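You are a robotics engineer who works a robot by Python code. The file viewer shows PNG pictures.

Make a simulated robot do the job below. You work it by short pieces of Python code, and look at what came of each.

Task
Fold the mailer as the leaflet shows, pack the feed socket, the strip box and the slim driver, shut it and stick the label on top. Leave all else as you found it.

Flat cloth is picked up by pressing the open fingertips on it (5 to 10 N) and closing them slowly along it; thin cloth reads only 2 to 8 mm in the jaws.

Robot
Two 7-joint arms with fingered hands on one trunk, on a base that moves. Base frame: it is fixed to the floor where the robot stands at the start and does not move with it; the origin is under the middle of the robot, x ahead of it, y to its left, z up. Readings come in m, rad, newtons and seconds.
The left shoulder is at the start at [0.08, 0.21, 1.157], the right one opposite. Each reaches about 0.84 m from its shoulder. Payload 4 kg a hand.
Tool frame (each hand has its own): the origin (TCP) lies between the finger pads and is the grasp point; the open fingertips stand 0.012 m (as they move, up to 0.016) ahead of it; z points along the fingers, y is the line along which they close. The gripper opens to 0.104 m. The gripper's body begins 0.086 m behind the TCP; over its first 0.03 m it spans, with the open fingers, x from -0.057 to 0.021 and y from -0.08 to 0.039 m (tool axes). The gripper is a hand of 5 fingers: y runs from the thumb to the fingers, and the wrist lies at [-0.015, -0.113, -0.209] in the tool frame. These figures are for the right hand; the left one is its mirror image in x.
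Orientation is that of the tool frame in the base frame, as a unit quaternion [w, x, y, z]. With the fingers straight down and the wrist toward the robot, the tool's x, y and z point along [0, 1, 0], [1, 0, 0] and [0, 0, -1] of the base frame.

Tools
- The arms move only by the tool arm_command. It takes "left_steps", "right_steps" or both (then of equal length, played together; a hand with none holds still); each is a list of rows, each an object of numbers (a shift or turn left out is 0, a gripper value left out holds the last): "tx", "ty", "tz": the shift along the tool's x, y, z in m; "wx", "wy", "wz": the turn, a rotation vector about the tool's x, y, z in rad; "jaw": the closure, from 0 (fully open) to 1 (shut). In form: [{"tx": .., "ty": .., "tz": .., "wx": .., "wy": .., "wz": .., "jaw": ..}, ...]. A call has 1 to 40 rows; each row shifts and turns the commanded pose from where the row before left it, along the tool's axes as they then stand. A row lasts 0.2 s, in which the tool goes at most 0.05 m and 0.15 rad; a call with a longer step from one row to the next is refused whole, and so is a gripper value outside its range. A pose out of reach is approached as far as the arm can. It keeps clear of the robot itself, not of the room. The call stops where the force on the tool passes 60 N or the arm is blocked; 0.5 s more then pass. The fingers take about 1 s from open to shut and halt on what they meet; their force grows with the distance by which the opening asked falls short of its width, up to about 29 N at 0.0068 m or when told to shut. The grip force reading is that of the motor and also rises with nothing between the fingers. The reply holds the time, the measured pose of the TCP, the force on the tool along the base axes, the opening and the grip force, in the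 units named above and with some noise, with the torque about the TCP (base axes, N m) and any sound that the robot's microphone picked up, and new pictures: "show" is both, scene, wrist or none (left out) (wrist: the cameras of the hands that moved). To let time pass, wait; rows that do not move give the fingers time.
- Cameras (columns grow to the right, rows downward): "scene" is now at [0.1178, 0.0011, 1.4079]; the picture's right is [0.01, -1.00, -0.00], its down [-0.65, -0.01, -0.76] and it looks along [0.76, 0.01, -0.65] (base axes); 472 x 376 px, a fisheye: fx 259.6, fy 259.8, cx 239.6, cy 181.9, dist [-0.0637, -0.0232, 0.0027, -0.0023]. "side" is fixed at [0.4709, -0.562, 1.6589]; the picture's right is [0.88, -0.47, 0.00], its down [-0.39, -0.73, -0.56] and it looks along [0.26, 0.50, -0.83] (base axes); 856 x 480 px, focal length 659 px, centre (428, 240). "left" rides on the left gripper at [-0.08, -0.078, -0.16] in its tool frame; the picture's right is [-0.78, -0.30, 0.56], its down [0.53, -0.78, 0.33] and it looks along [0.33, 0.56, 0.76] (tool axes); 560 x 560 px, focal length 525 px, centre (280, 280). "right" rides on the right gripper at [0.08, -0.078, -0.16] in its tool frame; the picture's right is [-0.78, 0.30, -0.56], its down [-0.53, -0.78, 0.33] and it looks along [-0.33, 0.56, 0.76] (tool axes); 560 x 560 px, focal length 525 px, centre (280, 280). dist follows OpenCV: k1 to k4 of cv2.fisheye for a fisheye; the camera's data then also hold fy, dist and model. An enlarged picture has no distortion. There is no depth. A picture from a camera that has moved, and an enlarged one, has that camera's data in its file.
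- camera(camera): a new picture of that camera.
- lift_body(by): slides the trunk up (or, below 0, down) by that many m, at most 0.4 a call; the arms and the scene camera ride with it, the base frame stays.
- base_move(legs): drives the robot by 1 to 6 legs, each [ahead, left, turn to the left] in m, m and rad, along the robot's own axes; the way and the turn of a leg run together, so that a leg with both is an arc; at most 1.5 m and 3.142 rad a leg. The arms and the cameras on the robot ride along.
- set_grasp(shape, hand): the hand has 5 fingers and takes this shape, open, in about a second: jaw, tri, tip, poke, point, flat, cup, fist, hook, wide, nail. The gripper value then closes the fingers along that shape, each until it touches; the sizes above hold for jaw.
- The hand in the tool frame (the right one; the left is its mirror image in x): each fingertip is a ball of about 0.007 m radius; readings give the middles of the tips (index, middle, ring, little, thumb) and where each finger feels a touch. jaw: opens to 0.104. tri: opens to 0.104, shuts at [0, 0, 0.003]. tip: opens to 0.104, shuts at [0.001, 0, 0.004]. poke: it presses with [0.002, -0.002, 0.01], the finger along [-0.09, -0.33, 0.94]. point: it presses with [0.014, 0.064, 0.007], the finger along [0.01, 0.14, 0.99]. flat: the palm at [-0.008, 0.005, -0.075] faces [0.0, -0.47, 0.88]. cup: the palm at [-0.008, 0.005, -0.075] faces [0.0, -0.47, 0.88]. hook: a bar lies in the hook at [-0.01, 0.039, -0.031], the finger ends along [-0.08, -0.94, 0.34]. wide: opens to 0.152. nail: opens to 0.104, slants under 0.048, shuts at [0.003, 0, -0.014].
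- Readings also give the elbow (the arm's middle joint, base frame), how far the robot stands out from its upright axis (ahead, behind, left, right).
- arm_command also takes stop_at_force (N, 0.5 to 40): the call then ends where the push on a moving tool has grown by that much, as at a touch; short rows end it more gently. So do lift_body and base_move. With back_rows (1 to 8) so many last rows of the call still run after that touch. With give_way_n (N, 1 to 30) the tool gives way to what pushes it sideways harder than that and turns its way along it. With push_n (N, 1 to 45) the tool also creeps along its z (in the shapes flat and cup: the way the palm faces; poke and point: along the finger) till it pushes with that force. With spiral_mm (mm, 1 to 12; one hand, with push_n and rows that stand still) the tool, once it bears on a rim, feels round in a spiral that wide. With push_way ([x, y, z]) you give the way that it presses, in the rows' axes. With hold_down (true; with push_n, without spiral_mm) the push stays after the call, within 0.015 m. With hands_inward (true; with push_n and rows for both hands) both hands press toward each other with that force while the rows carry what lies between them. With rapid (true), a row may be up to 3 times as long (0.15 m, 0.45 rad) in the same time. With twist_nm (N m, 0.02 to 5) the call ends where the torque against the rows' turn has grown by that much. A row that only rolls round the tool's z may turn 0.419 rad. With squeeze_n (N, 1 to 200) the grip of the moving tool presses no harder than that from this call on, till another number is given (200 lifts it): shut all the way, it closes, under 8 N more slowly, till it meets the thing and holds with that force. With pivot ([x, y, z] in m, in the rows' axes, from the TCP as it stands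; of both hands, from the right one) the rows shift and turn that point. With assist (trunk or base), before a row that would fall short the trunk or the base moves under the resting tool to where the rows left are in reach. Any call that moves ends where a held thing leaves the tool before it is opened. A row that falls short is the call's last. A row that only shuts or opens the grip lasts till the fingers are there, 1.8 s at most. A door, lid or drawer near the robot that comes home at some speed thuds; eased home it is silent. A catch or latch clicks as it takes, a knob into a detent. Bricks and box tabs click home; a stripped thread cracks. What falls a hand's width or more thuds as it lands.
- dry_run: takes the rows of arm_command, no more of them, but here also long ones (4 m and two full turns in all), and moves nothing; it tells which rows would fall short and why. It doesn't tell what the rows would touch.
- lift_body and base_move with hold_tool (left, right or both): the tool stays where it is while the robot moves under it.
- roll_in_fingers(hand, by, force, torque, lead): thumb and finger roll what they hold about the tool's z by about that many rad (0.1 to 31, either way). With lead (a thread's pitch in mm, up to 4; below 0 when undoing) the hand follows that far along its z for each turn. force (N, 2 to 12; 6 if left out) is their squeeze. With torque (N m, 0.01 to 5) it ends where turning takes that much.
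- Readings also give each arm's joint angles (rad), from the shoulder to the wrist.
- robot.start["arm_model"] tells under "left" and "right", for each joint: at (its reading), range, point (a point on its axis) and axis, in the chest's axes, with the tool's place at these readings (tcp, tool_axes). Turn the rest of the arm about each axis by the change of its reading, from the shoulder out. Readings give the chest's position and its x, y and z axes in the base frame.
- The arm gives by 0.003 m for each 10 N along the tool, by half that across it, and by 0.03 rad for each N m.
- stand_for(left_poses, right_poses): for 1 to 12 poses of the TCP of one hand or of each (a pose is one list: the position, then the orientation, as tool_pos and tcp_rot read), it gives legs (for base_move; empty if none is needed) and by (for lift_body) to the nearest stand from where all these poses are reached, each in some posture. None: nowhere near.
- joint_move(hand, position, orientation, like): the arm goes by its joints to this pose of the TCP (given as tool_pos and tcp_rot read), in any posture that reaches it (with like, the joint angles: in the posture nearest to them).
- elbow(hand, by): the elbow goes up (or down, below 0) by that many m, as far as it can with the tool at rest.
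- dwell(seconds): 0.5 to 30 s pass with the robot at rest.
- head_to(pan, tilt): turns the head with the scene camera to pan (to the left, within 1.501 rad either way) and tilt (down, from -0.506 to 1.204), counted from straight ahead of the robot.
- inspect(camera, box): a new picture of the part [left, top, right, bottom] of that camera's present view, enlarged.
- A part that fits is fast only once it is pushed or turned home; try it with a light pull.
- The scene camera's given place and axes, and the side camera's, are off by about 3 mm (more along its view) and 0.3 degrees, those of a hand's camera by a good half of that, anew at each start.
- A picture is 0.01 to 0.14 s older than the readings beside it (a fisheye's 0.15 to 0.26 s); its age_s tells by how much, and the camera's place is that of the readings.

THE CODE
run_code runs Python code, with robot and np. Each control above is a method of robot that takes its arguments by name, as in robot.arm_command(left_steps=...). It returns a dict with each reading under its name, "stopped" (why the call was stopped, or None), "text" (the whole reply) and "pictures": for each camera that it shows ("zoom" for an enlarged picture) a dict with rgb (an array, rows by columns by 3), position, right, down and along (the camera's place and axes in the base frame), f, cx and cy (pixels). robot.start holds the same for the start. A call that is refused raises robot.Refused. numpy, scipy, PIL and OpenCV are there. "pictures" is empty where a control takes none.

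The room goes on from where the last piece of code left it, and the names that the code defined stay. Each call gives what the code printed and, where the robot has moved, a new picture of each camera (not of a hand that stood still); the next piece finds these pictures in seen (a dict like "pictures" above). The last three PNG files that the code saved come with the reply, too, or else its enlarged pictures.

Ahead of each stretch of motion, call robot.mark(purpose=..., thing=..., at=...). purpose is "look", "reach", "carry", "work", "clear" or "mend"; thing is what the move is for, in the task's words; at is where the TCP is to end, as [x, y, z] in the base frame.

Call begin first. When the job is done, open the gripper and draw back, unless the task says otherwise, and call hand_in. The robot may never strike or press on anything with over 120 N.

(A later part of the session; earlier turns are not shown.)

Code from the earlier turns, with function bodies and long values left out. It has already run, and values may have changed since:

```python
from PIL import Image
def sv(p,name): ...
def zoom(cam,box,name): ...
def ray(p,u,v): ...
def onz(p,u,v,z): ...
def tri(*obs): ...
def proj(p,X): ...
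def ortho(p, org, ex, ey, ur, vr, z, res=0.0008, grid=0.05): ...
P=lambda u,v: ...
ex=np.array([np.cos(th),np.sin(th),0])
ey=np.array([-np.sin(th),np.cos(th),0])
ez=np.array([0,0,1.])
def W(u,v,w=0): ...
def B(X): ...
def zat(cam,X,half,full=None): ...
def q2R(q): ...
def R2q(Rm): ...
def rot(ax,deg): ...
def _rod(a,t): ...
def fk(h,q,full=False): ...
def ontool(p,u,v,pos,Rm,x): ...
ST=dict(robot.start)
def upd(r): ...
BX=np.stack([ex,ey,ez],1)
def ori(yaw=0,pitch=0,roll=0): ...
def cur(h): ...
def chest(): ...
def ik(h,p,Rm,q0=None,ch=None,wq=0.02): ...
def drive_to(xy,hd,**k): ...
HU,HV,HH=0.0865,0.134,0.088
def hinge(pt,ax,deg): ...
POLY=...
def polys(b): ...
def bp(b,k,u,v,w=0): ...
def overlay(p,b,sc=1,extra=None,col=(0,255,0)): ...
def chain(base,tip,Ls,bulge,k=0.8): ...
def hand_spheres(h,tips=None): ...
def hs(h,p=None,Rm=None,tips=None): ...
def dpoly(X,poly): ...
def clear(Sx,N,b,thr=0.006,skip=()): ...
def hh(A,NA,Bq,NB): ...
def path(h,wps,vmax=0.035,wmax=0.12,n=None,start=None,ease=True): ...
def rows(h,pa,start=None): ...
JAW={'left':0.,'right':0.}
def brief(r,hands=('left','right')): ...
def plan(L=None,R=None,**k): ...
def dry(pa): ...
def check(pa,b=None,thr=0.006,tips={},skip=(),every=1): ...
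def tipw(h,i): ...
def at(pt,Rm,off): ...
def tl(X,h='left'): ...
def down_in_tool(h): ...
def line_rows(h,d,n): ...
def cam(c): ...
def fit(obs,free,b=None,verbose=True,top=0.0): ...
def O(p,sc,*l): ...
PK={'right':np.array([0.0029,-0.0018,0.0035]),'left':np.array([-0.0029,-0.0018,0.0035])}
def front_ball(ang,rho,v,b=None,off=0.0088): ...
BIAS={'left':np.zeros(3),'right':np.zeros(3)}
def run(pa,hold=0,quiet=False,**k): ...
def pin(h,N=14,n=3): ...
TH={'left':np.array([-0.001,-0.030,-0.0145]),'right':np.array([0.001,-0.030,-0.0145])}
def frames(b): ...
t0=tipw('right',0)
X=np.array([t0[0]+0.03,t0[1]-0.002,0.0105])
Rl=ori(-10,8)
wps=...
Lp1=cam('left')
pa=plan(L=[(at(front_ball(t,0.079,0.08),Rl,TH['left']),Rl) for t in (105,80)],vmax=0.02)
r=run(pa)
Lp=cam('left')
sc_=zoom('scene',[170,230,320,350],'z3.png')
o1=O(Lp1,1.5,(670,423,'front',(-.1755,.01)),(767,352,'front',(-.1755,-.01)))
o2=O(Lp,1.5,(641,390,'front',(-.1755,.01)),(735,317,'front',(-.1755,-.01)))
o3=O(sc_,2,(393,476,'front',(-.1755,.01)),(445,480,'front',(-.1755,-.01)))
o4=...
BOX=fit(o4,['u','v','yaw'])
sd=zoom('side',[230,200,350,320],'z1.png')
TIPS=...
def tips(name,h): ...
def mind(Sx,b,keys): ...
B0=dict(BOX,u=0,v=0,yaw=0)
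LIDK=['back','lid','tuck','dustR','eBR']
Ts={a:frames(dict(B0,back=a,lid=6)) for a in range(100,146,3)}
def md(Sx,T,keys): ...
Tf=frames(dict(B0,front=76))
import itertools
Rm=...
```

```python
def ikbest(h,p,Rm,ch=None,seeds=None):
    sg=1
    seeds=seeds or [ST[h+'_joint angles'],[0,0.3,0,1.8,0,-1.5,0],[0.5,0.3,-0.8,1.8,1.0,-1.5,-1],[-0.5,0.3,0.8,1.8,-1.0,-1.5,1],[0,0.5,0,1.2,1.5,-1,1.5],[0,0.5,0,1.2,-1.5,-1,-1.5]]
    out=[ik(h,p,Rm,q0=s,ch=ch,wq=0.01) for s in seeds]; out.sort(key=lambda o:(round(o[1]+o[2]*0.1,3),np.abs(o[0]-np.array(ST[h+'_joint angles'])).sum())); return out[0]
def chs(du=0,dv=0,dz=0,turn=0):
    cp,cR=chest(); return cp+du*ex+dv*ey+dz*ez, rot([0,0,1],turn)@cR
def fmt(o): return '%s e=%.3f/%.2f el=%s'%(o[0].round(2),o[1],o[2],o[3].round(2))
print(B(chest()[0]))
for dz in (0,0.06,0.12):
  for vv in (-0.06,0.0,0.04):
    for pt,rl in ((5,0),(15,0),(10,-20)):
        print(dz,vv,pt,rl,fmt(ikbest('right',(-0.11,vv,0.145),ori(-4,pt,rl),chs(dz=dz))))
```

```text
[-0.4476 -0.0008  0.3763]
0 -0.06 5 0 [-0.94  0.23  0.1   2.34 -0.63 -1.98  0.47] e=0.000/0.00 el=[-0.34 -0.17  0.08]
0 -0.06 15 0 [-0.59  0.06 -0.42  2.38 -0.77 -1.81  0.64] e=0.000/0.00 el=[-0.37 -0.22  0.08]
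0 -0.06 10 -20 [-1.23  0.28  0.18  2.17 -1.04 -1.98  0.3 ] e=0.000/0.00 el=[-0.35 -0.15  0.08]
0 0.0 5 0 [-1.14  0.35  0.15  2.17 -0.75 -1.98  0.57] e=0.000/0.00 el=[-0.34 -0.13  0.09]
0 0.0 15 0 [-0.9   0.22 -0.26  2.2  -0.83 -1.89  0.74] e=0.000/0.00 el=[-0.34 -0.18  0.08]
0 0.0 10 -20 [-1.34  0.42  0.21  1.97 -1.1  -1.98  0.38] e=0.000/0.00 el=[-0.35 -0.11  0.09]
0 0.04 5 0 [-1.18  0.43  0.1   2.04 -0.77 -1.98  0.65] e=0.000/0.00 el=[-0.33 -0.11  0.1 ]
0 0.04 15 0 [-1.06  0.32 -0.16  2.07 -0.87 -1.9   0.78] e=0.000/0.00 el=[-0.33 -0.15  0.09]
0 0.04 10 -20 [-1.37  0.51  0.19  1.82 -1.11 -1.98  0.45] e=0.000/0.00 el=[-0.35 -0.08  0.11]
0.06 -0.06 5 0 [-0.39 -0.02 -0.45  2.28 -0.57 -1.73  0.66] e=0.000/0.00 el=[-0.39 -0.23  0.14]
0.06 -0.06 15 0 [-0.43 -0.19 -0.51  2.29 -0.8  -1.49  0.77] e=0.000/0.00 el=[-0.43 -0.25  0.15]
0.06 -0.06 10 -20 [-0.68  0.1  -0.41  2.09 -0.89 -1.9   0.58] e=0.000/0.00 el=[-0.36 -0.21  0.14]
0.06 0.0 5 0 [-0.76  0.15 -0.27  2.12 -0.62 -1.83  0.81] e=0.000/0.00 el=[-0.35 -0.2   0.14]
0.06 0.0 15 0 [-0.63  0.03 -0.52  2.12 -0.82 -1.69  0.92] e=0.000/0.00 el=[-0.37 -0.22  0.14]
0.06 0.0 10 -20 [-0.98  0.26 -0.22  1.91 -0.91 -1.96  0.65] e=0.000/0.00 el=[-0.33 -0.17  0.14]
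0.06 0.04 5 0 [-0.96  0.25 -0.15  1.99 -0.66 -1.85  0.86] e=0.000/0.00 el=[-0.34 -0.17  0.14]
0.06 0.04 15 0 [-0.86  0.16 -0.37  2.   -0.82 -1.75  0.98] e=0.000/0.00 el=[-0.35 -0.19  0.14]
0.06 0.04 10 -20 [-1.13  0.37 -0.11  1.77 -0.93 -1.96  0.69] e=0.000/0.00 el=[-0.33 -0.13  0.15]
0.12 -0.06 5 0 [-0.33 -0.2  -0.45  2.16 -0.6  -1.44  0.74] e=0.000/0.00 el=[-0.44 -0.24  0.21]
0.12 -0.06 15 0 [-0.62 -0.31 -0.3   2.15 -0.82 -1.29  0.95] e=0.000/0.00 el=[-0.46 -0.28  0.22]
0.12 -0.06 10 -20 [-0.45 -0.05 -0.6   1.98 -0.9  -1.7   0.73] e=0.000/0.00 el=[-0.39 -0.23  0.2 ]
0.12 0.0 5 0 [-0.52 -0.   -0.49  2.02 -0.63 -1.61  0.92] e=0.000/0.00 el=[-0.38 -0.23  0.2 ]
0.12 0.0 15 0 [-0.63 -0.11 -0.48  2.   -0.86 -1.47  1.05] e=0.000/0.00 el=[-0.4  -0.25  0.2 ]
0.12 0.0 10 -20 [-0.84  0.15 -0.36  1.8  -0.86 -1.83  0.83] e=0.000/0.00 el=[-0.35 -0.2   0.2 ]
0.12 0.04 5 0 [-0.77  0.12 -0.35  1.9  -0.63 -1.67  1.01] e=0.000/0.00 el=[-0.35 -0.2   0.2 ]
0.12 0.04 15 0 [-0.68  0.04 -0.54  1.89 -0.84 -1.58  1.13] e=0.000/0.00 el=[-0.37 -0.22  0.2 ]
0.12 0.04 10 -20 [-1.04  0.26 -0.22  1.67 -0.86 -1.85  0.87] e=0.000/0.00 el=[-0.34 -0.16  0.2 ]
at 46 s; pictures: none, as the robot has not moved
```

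```python
FD=np.array([0,0.342,0.940]); FN=np.array([0,0.940,-0.342])   # finger direction and finger-back normal in the tool
def palmup(yaw,dip,phi):
    # fingers along +u, backs down; phi rolls about the fingers (left hand: index side up for phi>0)
    Rb=np.stack([np.cross([0,0,-1.],[1.,0,0]),[0,0,-1.],[1.,0,0]],1)@np.stack([np.cross(FN,FD),FN,FD],1).T
    return rot([0,0,1],yaw)@rot([0,1,0],dip)@rot([1,0,0],phi)@Rb
MIDL=np.array([0.011,0.059,0.004])
for dz,pull in ((0.05,0.0),(0.05,0.04),(0.0,0)):
    print('dz',dz,'pull',pull); q=None; ch=chs(dz=dz); bx=dict(BOX,u=BOX['u']-pull)
    for t,yw,ph in [(0,-55,0),(20,-60,15),(45,-70,40),(70,-80,62),(95,-85,82),(120,-85,92),(140,-85,95)]:
        Rm=palmup(yw,8*(t<10),ph); X=bp(dict(bx,back=t),'dustL',0.25,0.15,-0.011)+[0,0,0.018*(t==0)]; p=at(X,Rm,MIDL)
        o=ikbest('left',p,Rm,ch) if q is None else ik('left',p,Rm,q0=q,ch=ch); q=o[0]
        Hl=hs('left',p,Rm,tips('jaw','left'))
        print('  ',t,X.round(3),fmt(o),'wrist',(p+Rm@[0.015,-0.113,-0.209]).round(2),clear(*Hl,dict(bx,back=max(t,6)),0.005))
```

```text
dz 0.05 pull 0.0
   0 [0.243 0.135 0.009] [ 0.05  0.81  0.74  0.55  0.66 -1.28  1.36] e=0.000/0.00 el=[-0.16  0.2   0.21] wrist [0.1  0.33 0.13] ['eBL/lit1:-1', 'dustL/mid1:-2', 'table/lit2:-5']
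   20 [0.237 0.136 0.048] [ 0.04  0.77  0.77  0.64  0.8  -1.38  1.05] e=0.000/0.00 el=[-0.17  0.2   0.2 ] wrist [0.08 0.35 0.13] ['eBL/lit1:3', 'dustL/mid1:-1']
   45 [0.203 0.138 0.11 ] [-0.01  0.68  0.74  0.93  0.91 -1.57  0.76] e=0.000/0.00 el=[-0.19  0.19  0.18] wrist [0.06 0.36 0.18] ['dustL/mid1:-5']
   70 [0.146 0.142 0.152] [ 0.01  0.59  0.73  1.11  1.05 -1.78  0.45] e=0.000/0.00 el=[-0.21  0.2   0.17] wrist [0.02 0.38 0.19] ['dustL/mid1:-5']
   95 [0.076 0.146 0.166] [-0.    0.43  0.77  1.27  1.23 -1.91  0.14] e=0.000/0.00 el=[-0.26  0.19  0.15] wrist [-0.03  0.4   0.17] ['dustL/mid1:-1']
   120 [0.008 0.151 0.149] [-0.04  0.21  0.82  1.4   1.41 -1.95 -0.06] e=0.000/0.00 el=[-0.32  0.19  0.13] wrist [-0.1   0.4   0.14] ['dustL/lit3:-7']
   140 [-0.038  0.154  0.116] [-0.05  0.07  0.83  1.38  1.49 -1.96 -0.23] e=0.000/0.00 el=[-0.36  0.19  0.13] wrist [-0.15  0.4   0.1 ] ['dustL/ring2:-8']
dz 0.05 pull 0.04
   0 [0.203 0.135 0.009] [ 0.1   0.6   0.4   0.82  0.94 -1.3   1.5 ] e=0.000/0.00 el=[-0.22  0.22  0.17] wrist [0.06 0.33 0.13] ['eBL/lit1:-1', 'dustL/mid1:-2', 'table/lit2:-5']
   20 [0.197 0.136 0.048] [ 0.11  0.56  0.43  0.88  1.08 -1.37  1.18] e=0.000/0.00 el=[-0.23  0.22  0.16] wrist [0.04 0.35 0.13] ['eBL/lit1:3', 'dustL/mid1:-1']
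   45 [0.163 0.138 0.11 ] [ 0.13  0.48  0.41  1.13  1.16 -1.52  0.87] e=0.000/0.00 el=[-0.25  0.22  0.15] wrist [0.02 0.36 0.18] ['dustL/mid1:-5']
   70 [0.106 0.142 0.152] [ 0.18  0.41  0.42  1.28  1.28 -1.72  0.54] e=0.000/0.00 el=[-0.27  0.22  0.14] wrist [-0.02  0.38  0.19] ['dustL/mid1:-5']
   95 [0.036 0.146 0.166] [ 0.21  0.26  0.46  1.41  1.43 -1.85  0.2 ] e=0.000/0.00 el=[-0.31  0.21  0.13] wrist [-0.07  0.4   0.17] ['dustL/mid1:-1']
   120 [-0.032  0.151  0.149] [ 0.24  0.06  0.49  1.5   1.55 -1.92 -0.04] e=0.000/0.00 el=[-0.37  0.2   0.13] wrist [-0.14  0.4   0.14] ['dustL/lit3:-7']
   140 [-0.078  0.154  0.116] [ 0.17 -0.06  0.62  1.47  1.57 -1.98 -0.23] e=0.000/0.00 el=[-0.4   0.19  0.13] wrist [-0.19  0.4   0.1 ] ['dustL/ring2:-8']
dz 0.0 pull 0
   0 [0.243 0.135 0.009] [ 0.08  0.75  0.45  0.76  0.84 -1.32  1.57] e=0.000/0.00 el=[-0.18  0.22  0.15] wrist [0.1  0.33 0.13] ['eBL/lit1:-1', 'dustL/mid1:-2', 'table/lit2:-5']
   20 [0.237 0.136 0.048] [ 0.09  0.71  0.48  0.83  0.99 -1.39  1.27] e=0.000/0.00 el=[-0.19  0.21  0.14] wrist [0.08 0.35 0.13] ['eBL/lit1:3', 'dustL/mid1:-1']
   45 [0.203 0.138 0.11 ] [ 0.1   0.65  0.45  1.07  1.07 -1.54  0.96] e=0.000/0.00 el=[-0.2   0.22  0.13] wrist [0.06 0.36 0.18] ['dustL/mid1:-5']
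   70 [0.146 0.142 0.152] [ 0.14  0.58  0.45  1.23  1.21 -1.73  0.64] e=0.000/0.00 el=[-0.22  0.22  0.12] wrist [0.02 0.38 0.19] ['dustL/mid1:-5']
   95 [0.076 0.146 0.166] [ 0.16  0.42  0.5   1.4   1.38 -1.85  0.33] e=0.000/0.00 el=[-0.26  0.22  0.1 ] wrist [-0.03  0.4   0.17] ['dustL/mid1:-1']
   120 [0.008 0.151 0.149] [ 0.17  0.2   0.55  1.54  1.52 -1.9   0.12] e=0.000/0.00 el=[-0.32  0.21  0.08] wrist [-0.1   0.4   0.14] ['dustL/lit3:-7']
   140 [-0.038  0.154  0.116] [ 0.19  0.06  0.57  1.55  1.58 -1.94 -0.05] e=0.000/0.00 el=[-0.37  0.2   0.08] wrist [-0.15  0.4   0.1 ] ['dustL/ring2:-8']
at 46 s; pictures: none, as the robot has not moved
```

```python
sc_=zoom('scene',[40,100,260,376],'z1.png'); sv(overlay(sc_,None,2),'z1.png')
def bridge(b,h,sag=3):
    # front crease lifted by h, far end on the table
    def f(t): return bp(dict(b,tilt=t,piv=-HU,w=0.002+h,back=sag,lid=sag*0.8),'tuck',0.424,0)[2]-0.002
    from scipy.optimize import brentq
    t=brentq(f,0,40); return dict(b,tilt=t,piv=-HU,w=0.002+h,back=sag,lid=sag*0.8)
BN=dict(BOX,u=BOX['u']-0.035,v=BOX['v']-0.017,yaw=-1.3)
BB=bridge(BN,0.085); print(BB['tilt'],[bp(BB,k,u,v).round(3) for k,u,v in [('dustL',.248,.2015),('dustL',.205,.172),('eBL',.169,.189),('r2L',.081,.315)]])
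ch=chs(dz=0.05)
for yw,dip,ph in [(-55,10,0),(-65,12,0),(-65,14,-8),(-72,14,-5)]:
    Rm=palmup(yw,dip,ph); hd=rot([0,0,1],yw)@[1,0,0]
    for back in (0.065,0.03,0):
        X=bp(BN,'dustL',0.255,0.15); X[2]=0.010; X=X-hd*back; p=at(X,Rm,MIDL); Hl=hs('left',p,Rm,tips('jaw','left'))
        print(yw,dip,ph,back,fmt(ikbest('left',p,Rm,ch)),'vmax %.3f'%(Hl[0][:,1]+Hl[0][:,3]).max(),clear(*Hl,BB,0.008))
```

```text
12.754492603702552 [array([0.195, 0.181, 0.025]), array([0.152, 0.152, 0.03 ]), array([0.116, 0.17 , 0.035]), array([0.032, 0.298, 0.05 ])]
-55 10 0 0.065 [ 0.42  0.52 -0.03  0.94  1.12 -1.33  1.57] e=0.000/0.00 el=[-0.25  0.26  0.16] vmax 0.434 ['table/lit2:-3']
-55 10 0 0.03 [ 0.13  0.57  0.38  0.89  0.91 -1.34  1.53] e=0.000/0.00 el=[-0.22  0.22  0.16] vmax 0.406 ['eBL/lit1:5', 'dustL/idx3:6', 'table/lit2:-3']
-55 10 0 0 [ 0.08  0.61  0.39  0.84  0.9  -1.28  1.54] e=0.000/0.00 el=[-0.21  0.21  0.17] vmax 0.381 ['eBL/palm:-2', 'dustL/mid1:3', 'table/lit2:-3']
-65 12 0 0.065 [ 0.04  0.99  1.48  0.64 -0.15 -1.62  1.08] e=0.000/0.00 el=[-0.12  0.2   0.26] vmax 0.456 ['table/idx2:-2']
-65 12 0 0.03 [ 0.39  0.75 -0.16  0.62  1.2  -1.35  1.45] e=0.000/0.00 el=[-0.19  0.28  0.19] vmax 0.424 ['dustL/idx3:6', 'table/idx2:-2']
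-65 12 0 0 [ 0.13  0.79  0.44  0.59  0.77 -1.4   1.39] e=0.000/0.00 el=[-0.17  0.23  0.2 ] vmax 0.397 ['dustL/mid1:-0', 'table/idx2:-2']
-65 14 -8 0.065 [ 0.08  1.02  1.47  0.57 -0.21 -1.61  1.23] e=0.000/0.00 el=[-0.11  0.21  0.27] vmax 0.457 ['table/idx2:-4']
-65 14 -8 0.03 [ 0.02  1.03  1.47  0.55 -0.2  -1.54  1.27] e=0.000/0.00 el=[-0.11  0.19  0.27] vmax 0.425 ['dustL/mid2:6', 'table/idx2:-4']
-65 14 -8 0 [ 0.14  0.85  0.45  0.51  0.71 -1.42  1.53] e=0.000/0.00 el=[-0.16  0.23  0.22] vmax 0.398 ['dustL/mid1:-2', 'table/idx2:-4']
-72 14 -5 0.065 [ 0.33  1.01  0.57  0.21  0.49 -1.51  1.26] e=0.000/0.00 el=[-0.13  0.28  0.25] vmax 0.466 ['table/idx2:-3']
-72 14 -5 0.03 [ 0.2   1.08  1.43  0.24 -0.3  -1.48  1.21] e=0.000/0.00 el=[-0.11  0.24  0.28] vmax 0.433 ['dustL/mid2:5', 'table/idx2:-3']
-72 14 -5 0 [ 0.14  1.08  1.44  0.23 -0.29 -1.43  1.23] e=0.000/0.00 el=[-0.11  0.23  0.28] vmax 0.404 ['dustL/mid1:-3', 'table/idx2:-3']
at 46 s; pictures: z1.png
```

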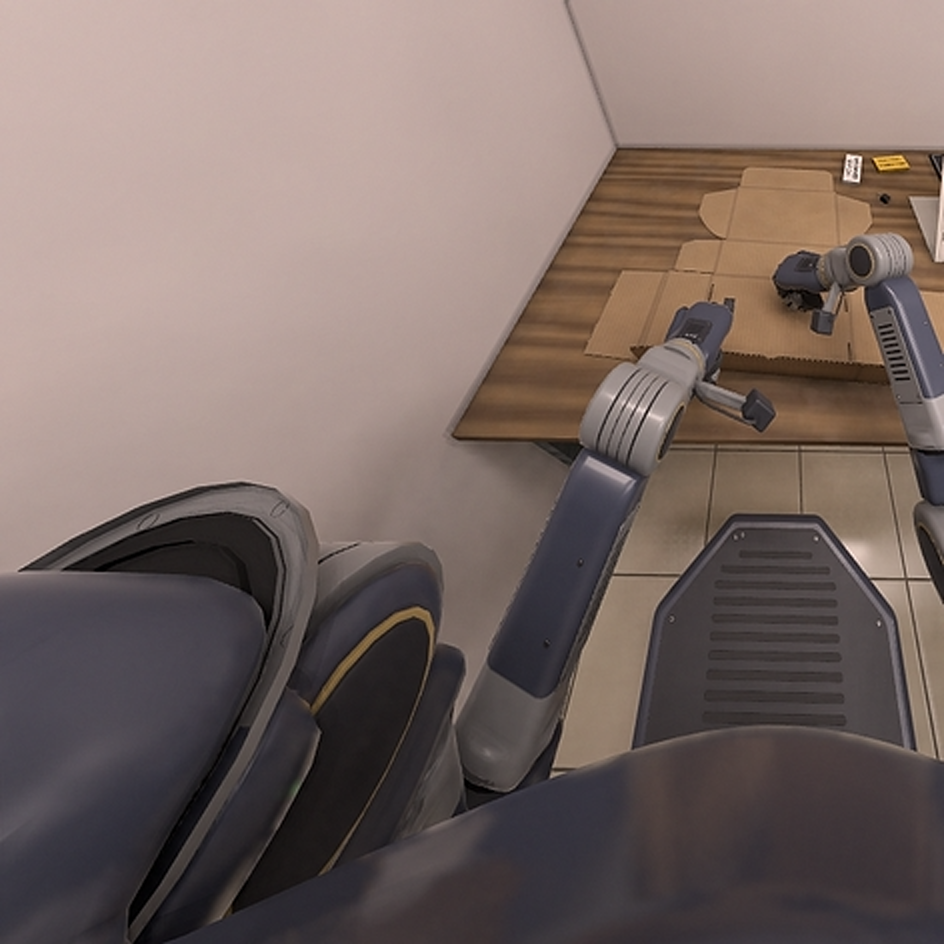

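```python
print(B(onz(sc_,453/2,436/2,0.780)),B(onz(sc_,617/2,149/2,0.780)))
robot.mark(purpose='clear',thing='mailer front wall',at=W(*(cur('right')[0]+[0,0,0.05])).tolist())
r=upd(robot.lift_body(by=0.05)); brief(r); BIAS['right']=np.zeros(3)
r=upd(robot.set_grasp(shape='jaw',hand='right')); r=upd(robot.set_grasp(shape='jaw',hand='left')); brief(r); JAW.update(left=0.,right=0.)
print(ST['left_fingertips'],ST['right_fingertips'])
```

```text
[-0.1885  0.4627 -0.001 ] [ 0.493  0.463 -0.001]
t=47.4 stopped: None
  left [-0.0893  0.0825  0.1144] F [0.8 0.1 0.6] w 0.0457 g 0.1 q [ 0.03 -0.26 -0.51  2.32 -0.31 -1.33  0.2 ]
  right [ 0.0127 -0.0336  0.0519] F [-0.4 -0.6 -1.3] w 0.0 g 0.0 q [-0.14  0.3  -0.11  1.65  0.45 -1.47 -0.68]
t=49.2 stopped: None
  left [-0.0897  0.0824  0.1145] F [0.  0.2 0.4] w 0.0961 g 0.1 q [ 0.03 -0.26 -0.51  2.32 -0.31 -1.33  0.2 ]
  right [ 0.0125 -0.0335  0.0523] F [-0.  -0.1 -0.2] w 0.0968 g 0.1 q [-0.14  0.3  -0.11  1.65  0.45 -1.47 -0.68]
[[-0.0064, 0.057, 0.0031], [0.0109, 0.0549, 0.0039], [0.0281, 0.0528, 0.0016], [0.0426, 0.046, -0.0141], [-0.0013, -0.0578, 0.0023]] [[0.006, 0.0582, 0.0029], [-0.0106, 0.0596, 0.0039], [-0.028, 0.0588, 0.0], [-0.042, 0.0545, -0.0186], [-0.0004, -0.0591, 0.0019]]
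at 49 s; pictures: scene, right, left, side
```

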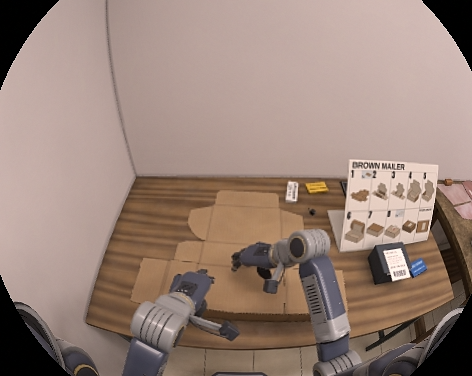

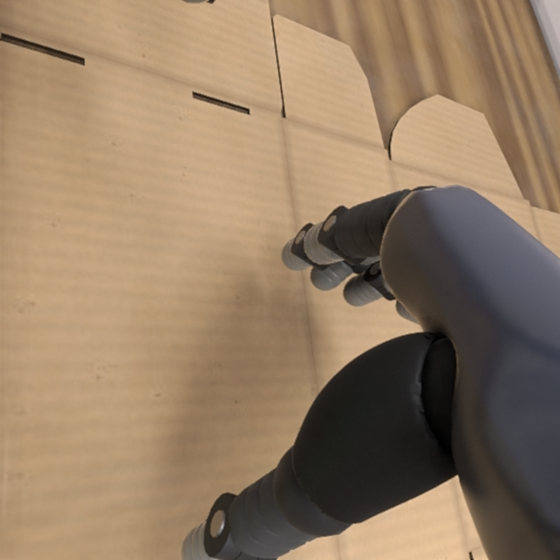

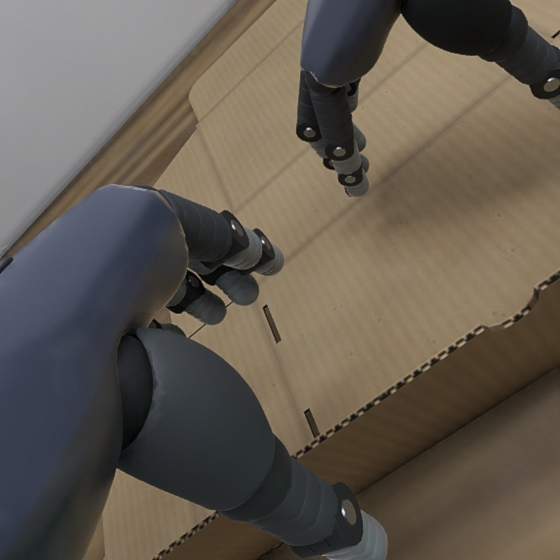

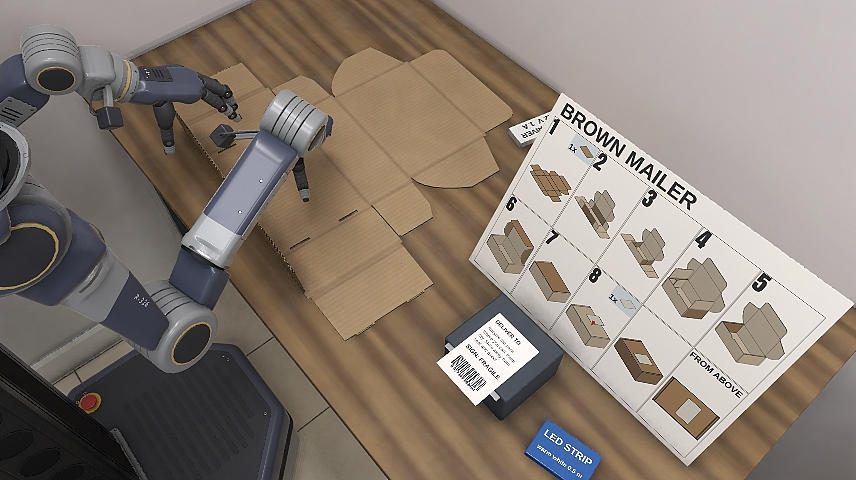

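```python
def check(pa,b=None,thr=0.006,tips={},skip=(),every=1):
    n=len(next(iter(pa.values())))
    for i in sorted(set(list(range(0,n,every))+[n-1])):
        Hs={}
        for h in ('left','right'):
            tp=tips.get(h)
            if h in pa and tp is None and ST[h+'_shape']=='jaw':
                j=pa[h][i][2] if pa[h][i][2] is not None else JAW[h]; tp=jawtips(h,j)
            Hs[h]=hs(h,pa[h][i][0],pa[h][i][1],tp) if h in pa else hs(h)
        bb=(b(i) if callable(b) else b) or BOX
        vm=(Hs['left'][0][:,1]+Hs['left'][0][:,3]).max()
        print(i,*[(h[0],pa[h][i][0].round(3).tolist(),clear(*Hs[h],bb,thr,skip)) for h in pa],hh(*Hs['left'],*Hs['right']),'WALL %.3f'%vm if vm>0.43 else '')
def jawtips(h,j): j=round(j,2); return tips('jaw',h)*(1-j)+tips('jawshut',h)*j
G=bp(BOX,'front',-HU-0.069,-0.035,-0.0015); print(G)
RmG=ori(-3.75,5)
RmI=palmup(-55,10,0); hd=rot([0,0,1],-55)@[1,0,0]
XI=bp(BN,'dustL',0.255,0.15); XI[2]=0.014
Lw=[((-0.03,0.12,0.16),palmup(-30,40,140)),((0.06,0.17,0.16),palmup(-45,25,80)),(at(XI-hd*0.06+[0,0,0.085],RmI,MIDL),RmI)]
Rw=[((-0.01,-0.035,0.10),ori(42,2),0.1),((-0.07,-0.03,0.125),ori(12,6),0.3),(G+[-0.002,0,0.035],RmG,0.5),(G,RmG,0.62)]
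pa=plan(L=Lw,R=Rw,vmax=0.04,wmax=0.14); print(len(pa['left']))
check(pa,thr=0.012,every=2); dry(pa)
```

```text
[-0.1126 -0.0268  0.0706]
23
0 ('l', [-0.083, 0.087, 0.122], []) ('r', [0.01, -0.034, 0.058], []) idx2-palm:65 
2 ('l', [-0.057, 0.104, 0.148], []) ('r', [0.002, -0.035, 0.081], []) idx3-idx1:80 
4 ('l', [-0.031, 0.12, 0.16], []) ('r', [-0.008, -0.035, 0.098], []) idx3-idx1:103 
6 ('l', [-0.005, 0.135, 0.16], []) ('r', [-0.018, -0.035, 0.107], []) th3-idx1:119 
8 ('l', [0.02, 0.151, 0.16], []) ('r', [-0.03, -0.034, 0.114], []) th3-idx1:114 
10 ('l', [0.045, 0.164, 0.16], []) ('r', [-0.042, -0.033, 0.12], []) th3-idx1:120 
12 ('l', [0.069, 0.173, 0.16], []) ('r', [-0.055, -0.031, 0.123], []) th3-idx1:136 
14 ('l', [0.092, 0.18, 0.16], []) ('r', [-0.069, -0.03, 0.125], []) th3-idx1:165 
16 ('l', [0.115, 0.187, 0.159], []) ('r', [-0.089, -0.029, 0.122], []) th3-idx1:206 
18 ('l', [0.137, 0.192, 0.158], []) ('r', [-0.11, -0.027, 0.113], []) th3-idx1:255 
20 ('l', [0.158, 0.195, 0.157], []) ('r', [-0.115, -0.027, 0.097], []) lit3-idx1:273 
22 ('l', [0.173, 0.196, 0.156], []) ('r', [-0.113, -0.027, 0.071], []) lit3-idx1:268 WALL 0.430
dry: every row is in reach
left fingertips at the last pose, as now bent (base frame): [[0.739, 0.414, 0.882], [0.729, 0.4, 0.882], [0.716, 0.391, 0.882], [0.691, 0.392, 0.88], [0.72, 0.423, 0.998]]
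right fingertips at the last pose, as now bent (base frame): [[0.555, 0.15, 0.853], [0.558, 0.134, 0.852], [0.561, 0.117, 0.856], [0.557, 0.102, 0.874], [0.44, 0.126, 0.844]]
at 51 s; pictures: scene, left, side
```

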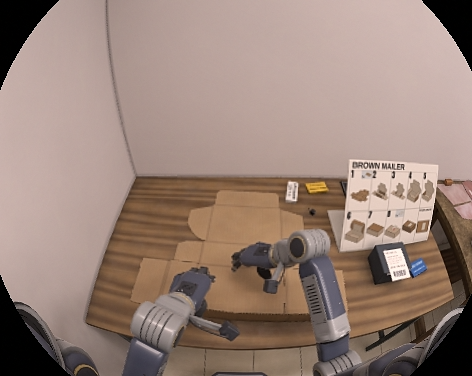

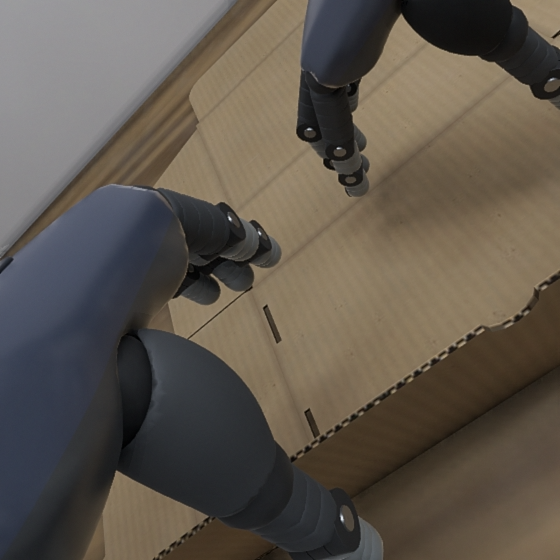

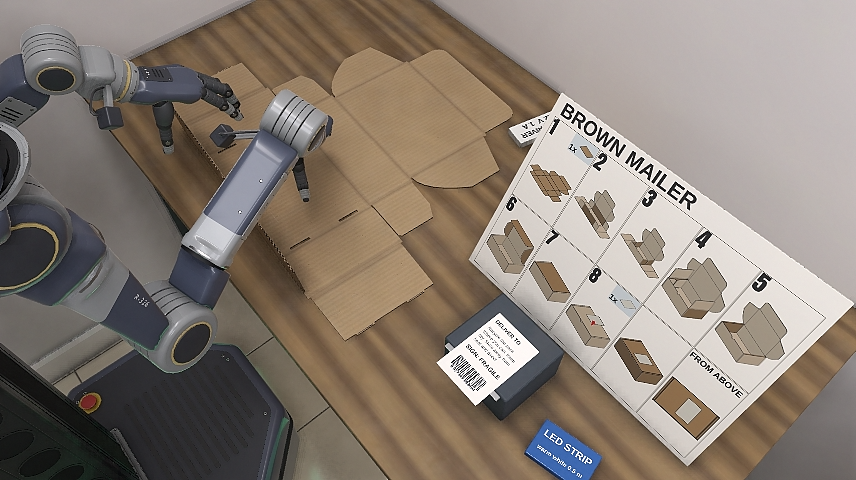

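```python
robot.mark(purpose='reach',thing='mailer front wall and lid',at=W(*G).tolist())
r=run(pa); print(B(ST['left_elbow']),B(ST['right_elbow']))
r=upd(robot.arm_command(right_steps=[{'jaw':1.0}],squeeze_n=16)); JAW['right']=1.; brief(r,['right']); print(ST['right_fingertips'])
```

```text
t=57.1 stopped: None
  left [0.173  0.197  0.1576] F [-1.   0.4 -0.6] w 0.1013 g 0.0 q [ 0.35  0.54  0.07  1.23  1.03 -1.48  1.83]
  right [-0.1131 -0.0275  0.071 ] F [0.2 0.5 0.8] w 0.0397 g 0.1 q [-0.54 -0.12 -0.41  2.09 -0.64 -1.53  0.87]
   | left joints allow a turn about the tool's z of: [2.793, -1.222]
   | right joints allow a turn about the tool's z of: [0.524, -2.094]
[-0.2387  0.2527  0.1564] [-0.4102 -0.2463  0.1314]
t=59.4 stopped: None
  right [-0.113  -0.0271  0.0709] F [ 0.9 -0.3 -0.4] w 0.0001 g 16.1 q [-0.54 -0.12 -0.41  2.09 -0.64 -1.53  0.87]
   | left_mean force: [0.15, -0.12, 0.12]
   | right_mean force: [0.01, 0.26, -0.11]
   | right_touch: [[0.0059, 0.001, 0.0044], [-0.0119, -0.0007, 0.0035], [-0.0267, -0.0001, 0.002], [-0.0426, -0.0022, -0.011], [0.0003, -0.0027, 0.0026]]
   | right joints allow a turn about the tool's z of: [0.524, -2.094]
[[0.0064, 0.0047, 0.0028], [-0.0122, 0.0055, 0.0041], [-0.0274, 0.004, 0.0014], [-0.0431, 0.0017, -0.0128], [0.0004, -0.0081, 0.0027]]
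at 59 s; pictures: scene, right, left, side
```

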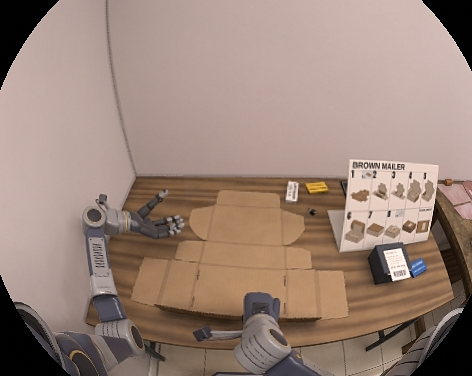

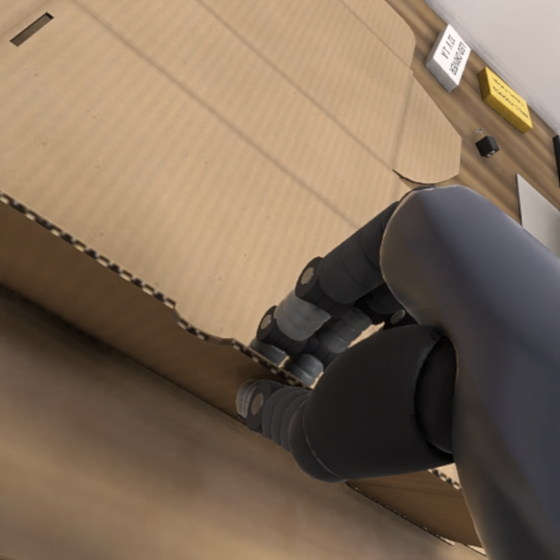

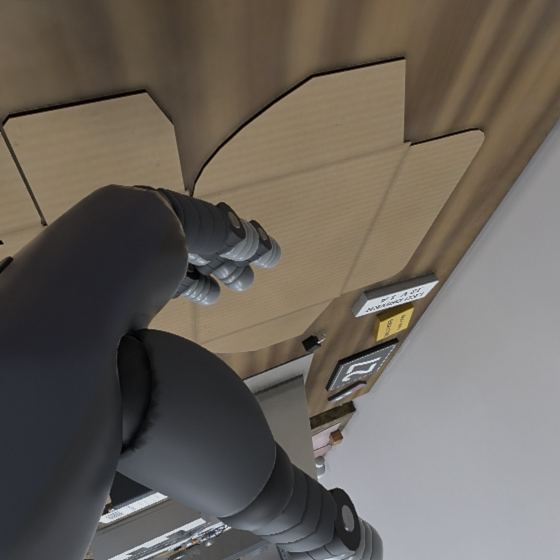

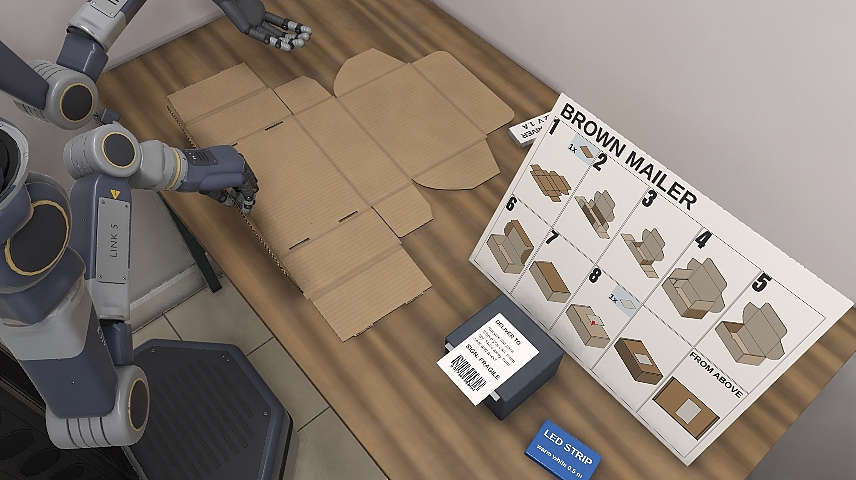

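```python
a=zoom('left',[290,250,450,410],'z1.png'); Image.open('z1.png').rotate(180).save('z1.png')
p0,Rm=cur('right')
pa=plan(R=[(p0+[-0.008,-0.006,0.04],ori(-3,4)),(p0+[-0.022,-0.017,0.085],ori(-1.5,3))],vmax=0.02)
dry(pa)
robot.mark(purpose='work',thing='mailer (lift its front)',at=W(*pa['right'][-1][0]).tolist())
r=run(pa,hold=2); print(B(ST['right_elbow']))
Lp=cam('left'); sv(overlay(Lp,BB,1.5),'z2.png')
sc_=zoom('scene',[120,160,360,376],'z3.png'); sv(overlay(sc_,BB,2),'z3.png')
```

```text
dry: every row is in reach
right fingertips at the last pose, as now bent (base frame): [[0.484, 0.121, 0.933], [0.488, 0.103, 0.932], [0.49, 0.088, 0.935], [0.491, 0.072, 0.948], [0.473, 0.113, 0.933]]
t=61.2 stopped: None
  right [-0.1353 -0.0458  0.1549] F [-0.2  0.6 -1.2] w 0.0001 g 16.1 q [-0.55  0.06 -0.44  2.34 -0.6  -1.91  0.68]
   | left_mean force: [0.68, -0.14, -0.01]
   | right_mean force: [-0.21, 0.0, -0.82]
   | right_touch: [[0.006, 0.0006, 0.0034], [-0.0101, -0.0004, 0.0042], [-0.0265, -0.0015, 0.0001], [-0.0417, -0.003, -0.0125], [0.0004, -0.0025, 0.0029]]
   | right joints allow a turn about the tool's z of: [0.175, -4.887]
[-0.3642 -0.2165  0.1265]
at 61 s; pictures: scene, right, side, z1.png, z2.png, z3.png
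```

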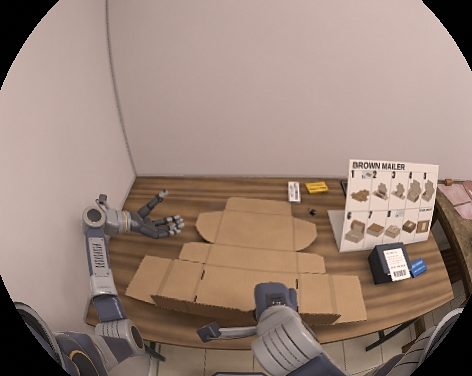

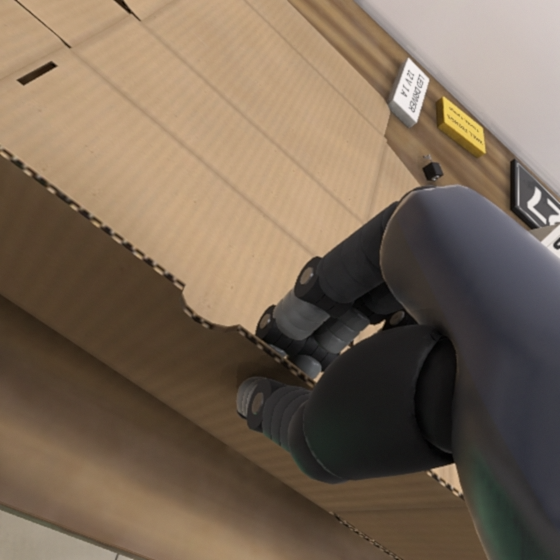

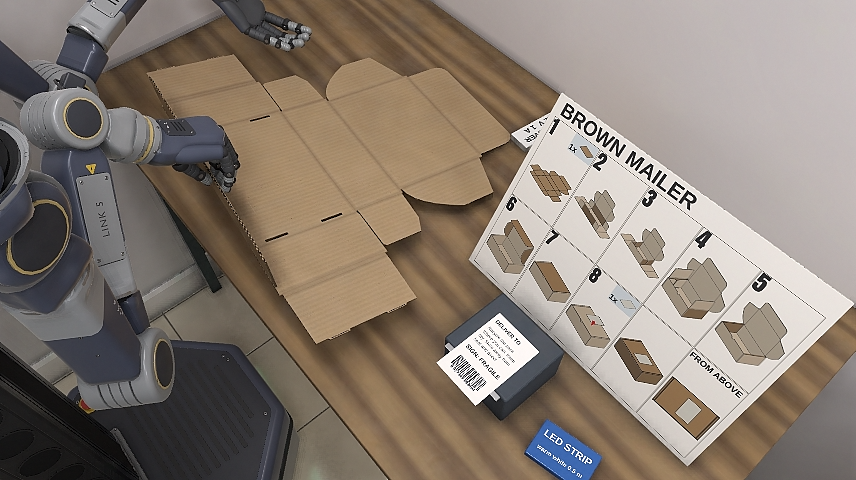

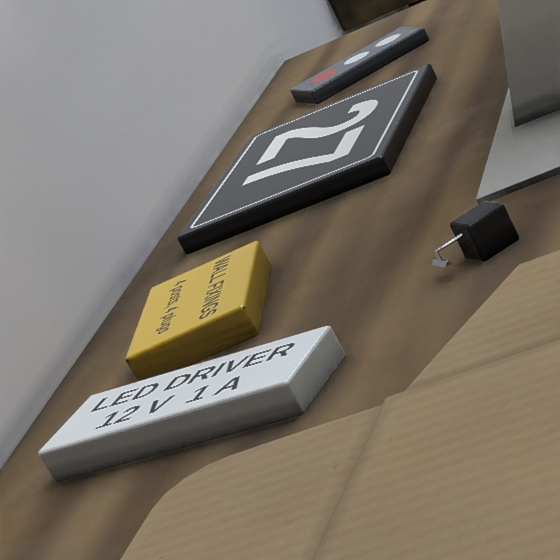

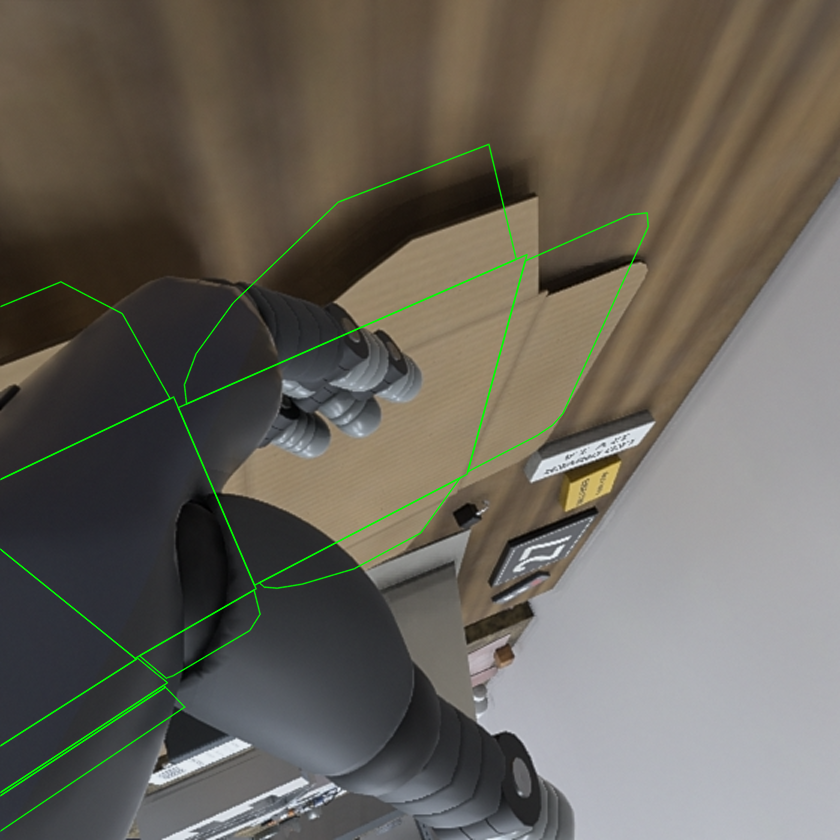

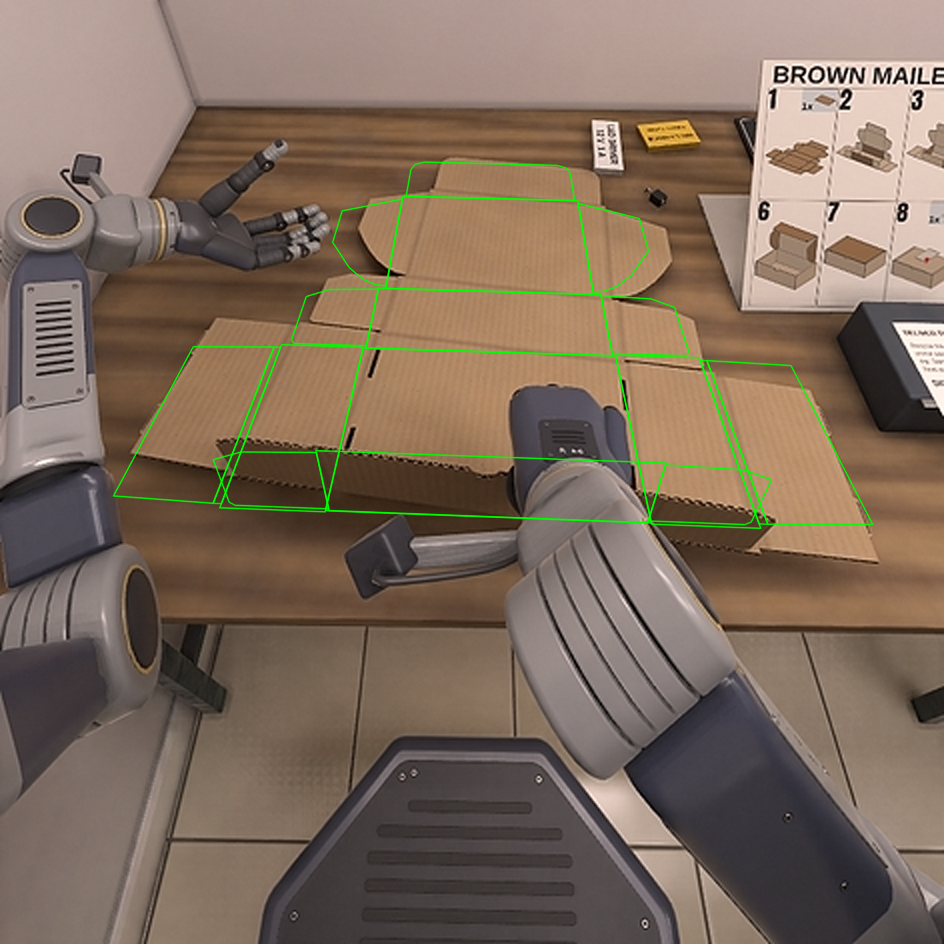

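```python
oS=O(sc_,2,(131,452,'r2L',(-.081,.315)),(216,318,'r2L',(.081,.315)),(878,562,'r2R',(-.081,-.315)),(808,390,'r2R',(.081,-.315)),(372,201,'dustL',(.309,.2015)),(667,230,'dustR',(.309,-.2015)),(379,331,'base',(0.088,0.131)),(617,359,'base',(0.088,-0.131)))
oL=O(Lp,1.5,(412,239,'dustL',(.248,.2015)),(537,197,'dustL',(.309,.2015)),(547,293,'lid',(.343,.1225)))
b1=fit(oS+oL,['u','v','yaw','tilt','back','lid','roll','w'],BB)
print([bp(b1,k,u,v).round(3) for k,u,v in [('dustL',.248,.2015),('dustL',.205,.172),('eBL',.169,.189),('r2L',.081,.315),('tuck',.424,0.1),('tuck',.424,-0.1)]])
p0,Rm=cur('right')
pa=plan(R=[(p0,ori(5,3))],L=[(at(XI-hd*0.062+[0,0,0.003],RmI,MIDL),RmI)],vmax=0.018)
dry(pa)
robot.mark(purpose='reach',thing='mailer lid',at=W(*pa['left'][-1][0]).tolist())
r=run(pa)
Lp=cam('left'); sv(overlay(Lp,BB,1.5),'z2.png')
sc_=zoom('scene',[120,160,360,376],'z3.png'); sv(overlay(sc_,BB,2),'z3.png')
```

```text
{'u': -0.0457, 'v': -0.0159, 'yaw': -7.5209, 'tilt': 11.6616, 'back': 5.7672, 'lid': -3.5535, 'roll': -0.731, 'w': 0.0834} res mm [-1.3 -1.6  1.1 -1.4 -2.4  0.8  1.3 -0.5 -2.1 -3.8 -0.8 -3.9 -0.1  0.8  6.3  2.7 -1.7 -0.4 -1.9 -2.1 -2.6 -1. ]
[array([0.221, 0.152, 0.025]), array([0.175, 0.129, 0.032]), array([0.142, 0.15 , 0.038]), array([0.072, 0.286, 0.046]), array([ 0.38 ,  0.029, -0.003]), array([ 0.354, -0.169, -0.   ])]
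dry: every row is in reach
left fingertips at the last pose, as now bent (base frame): [[0.738, 0.415, 0.799], [0.728, 0.401, 0.799], [0.714, 0.392, 0.799], [0.689, 0.393, 0.797], [0.719, 0.424, 0.915]]
right fingertips at the last pose, as now bent (base frame): [[0.484, 0.122, 0.932], [0.489, 0.105, 0.932], [0.493, 0.09, 0.935], [0.495, 0.074, 0.948], [0.474, 0.113, 0.934]]
t=62.8 stopped: None
  left [0.1708 0.1984 0.0767] F [-0.4 -0.2  1.3] w 0.1013 g 0.1 q [ 0.35  0.5   0.09  1.    1.06 -1.37  1.6 ]
  right [-0.1347 -0.0457  0.156 ] F [-0.  -0.5 -1.1] w 0.0001 g 16.2 q [-0.52  0.03 -0.41  2.37 -0.51 -1.85  0.56]
   | left_touch: [-, [0.0111, 0.0715, -0.0422], -, -, -]
   | right_touch: [[0.0074, 0.0026, 0.0043], [-0.0102, -0.0013, 0.0042], [-0.0275, -0.0039, -0.0002], -, [0.0005, -0.0022, 0.0031]]
   | left joints allow a turn about the tool's z of: [2.269, -0.873]
   | right joints allow a turn about the tool's z of: [0.175, -1.396]
at 63 s; pictures: scene, right, left, side, z2.png, z3.png
```

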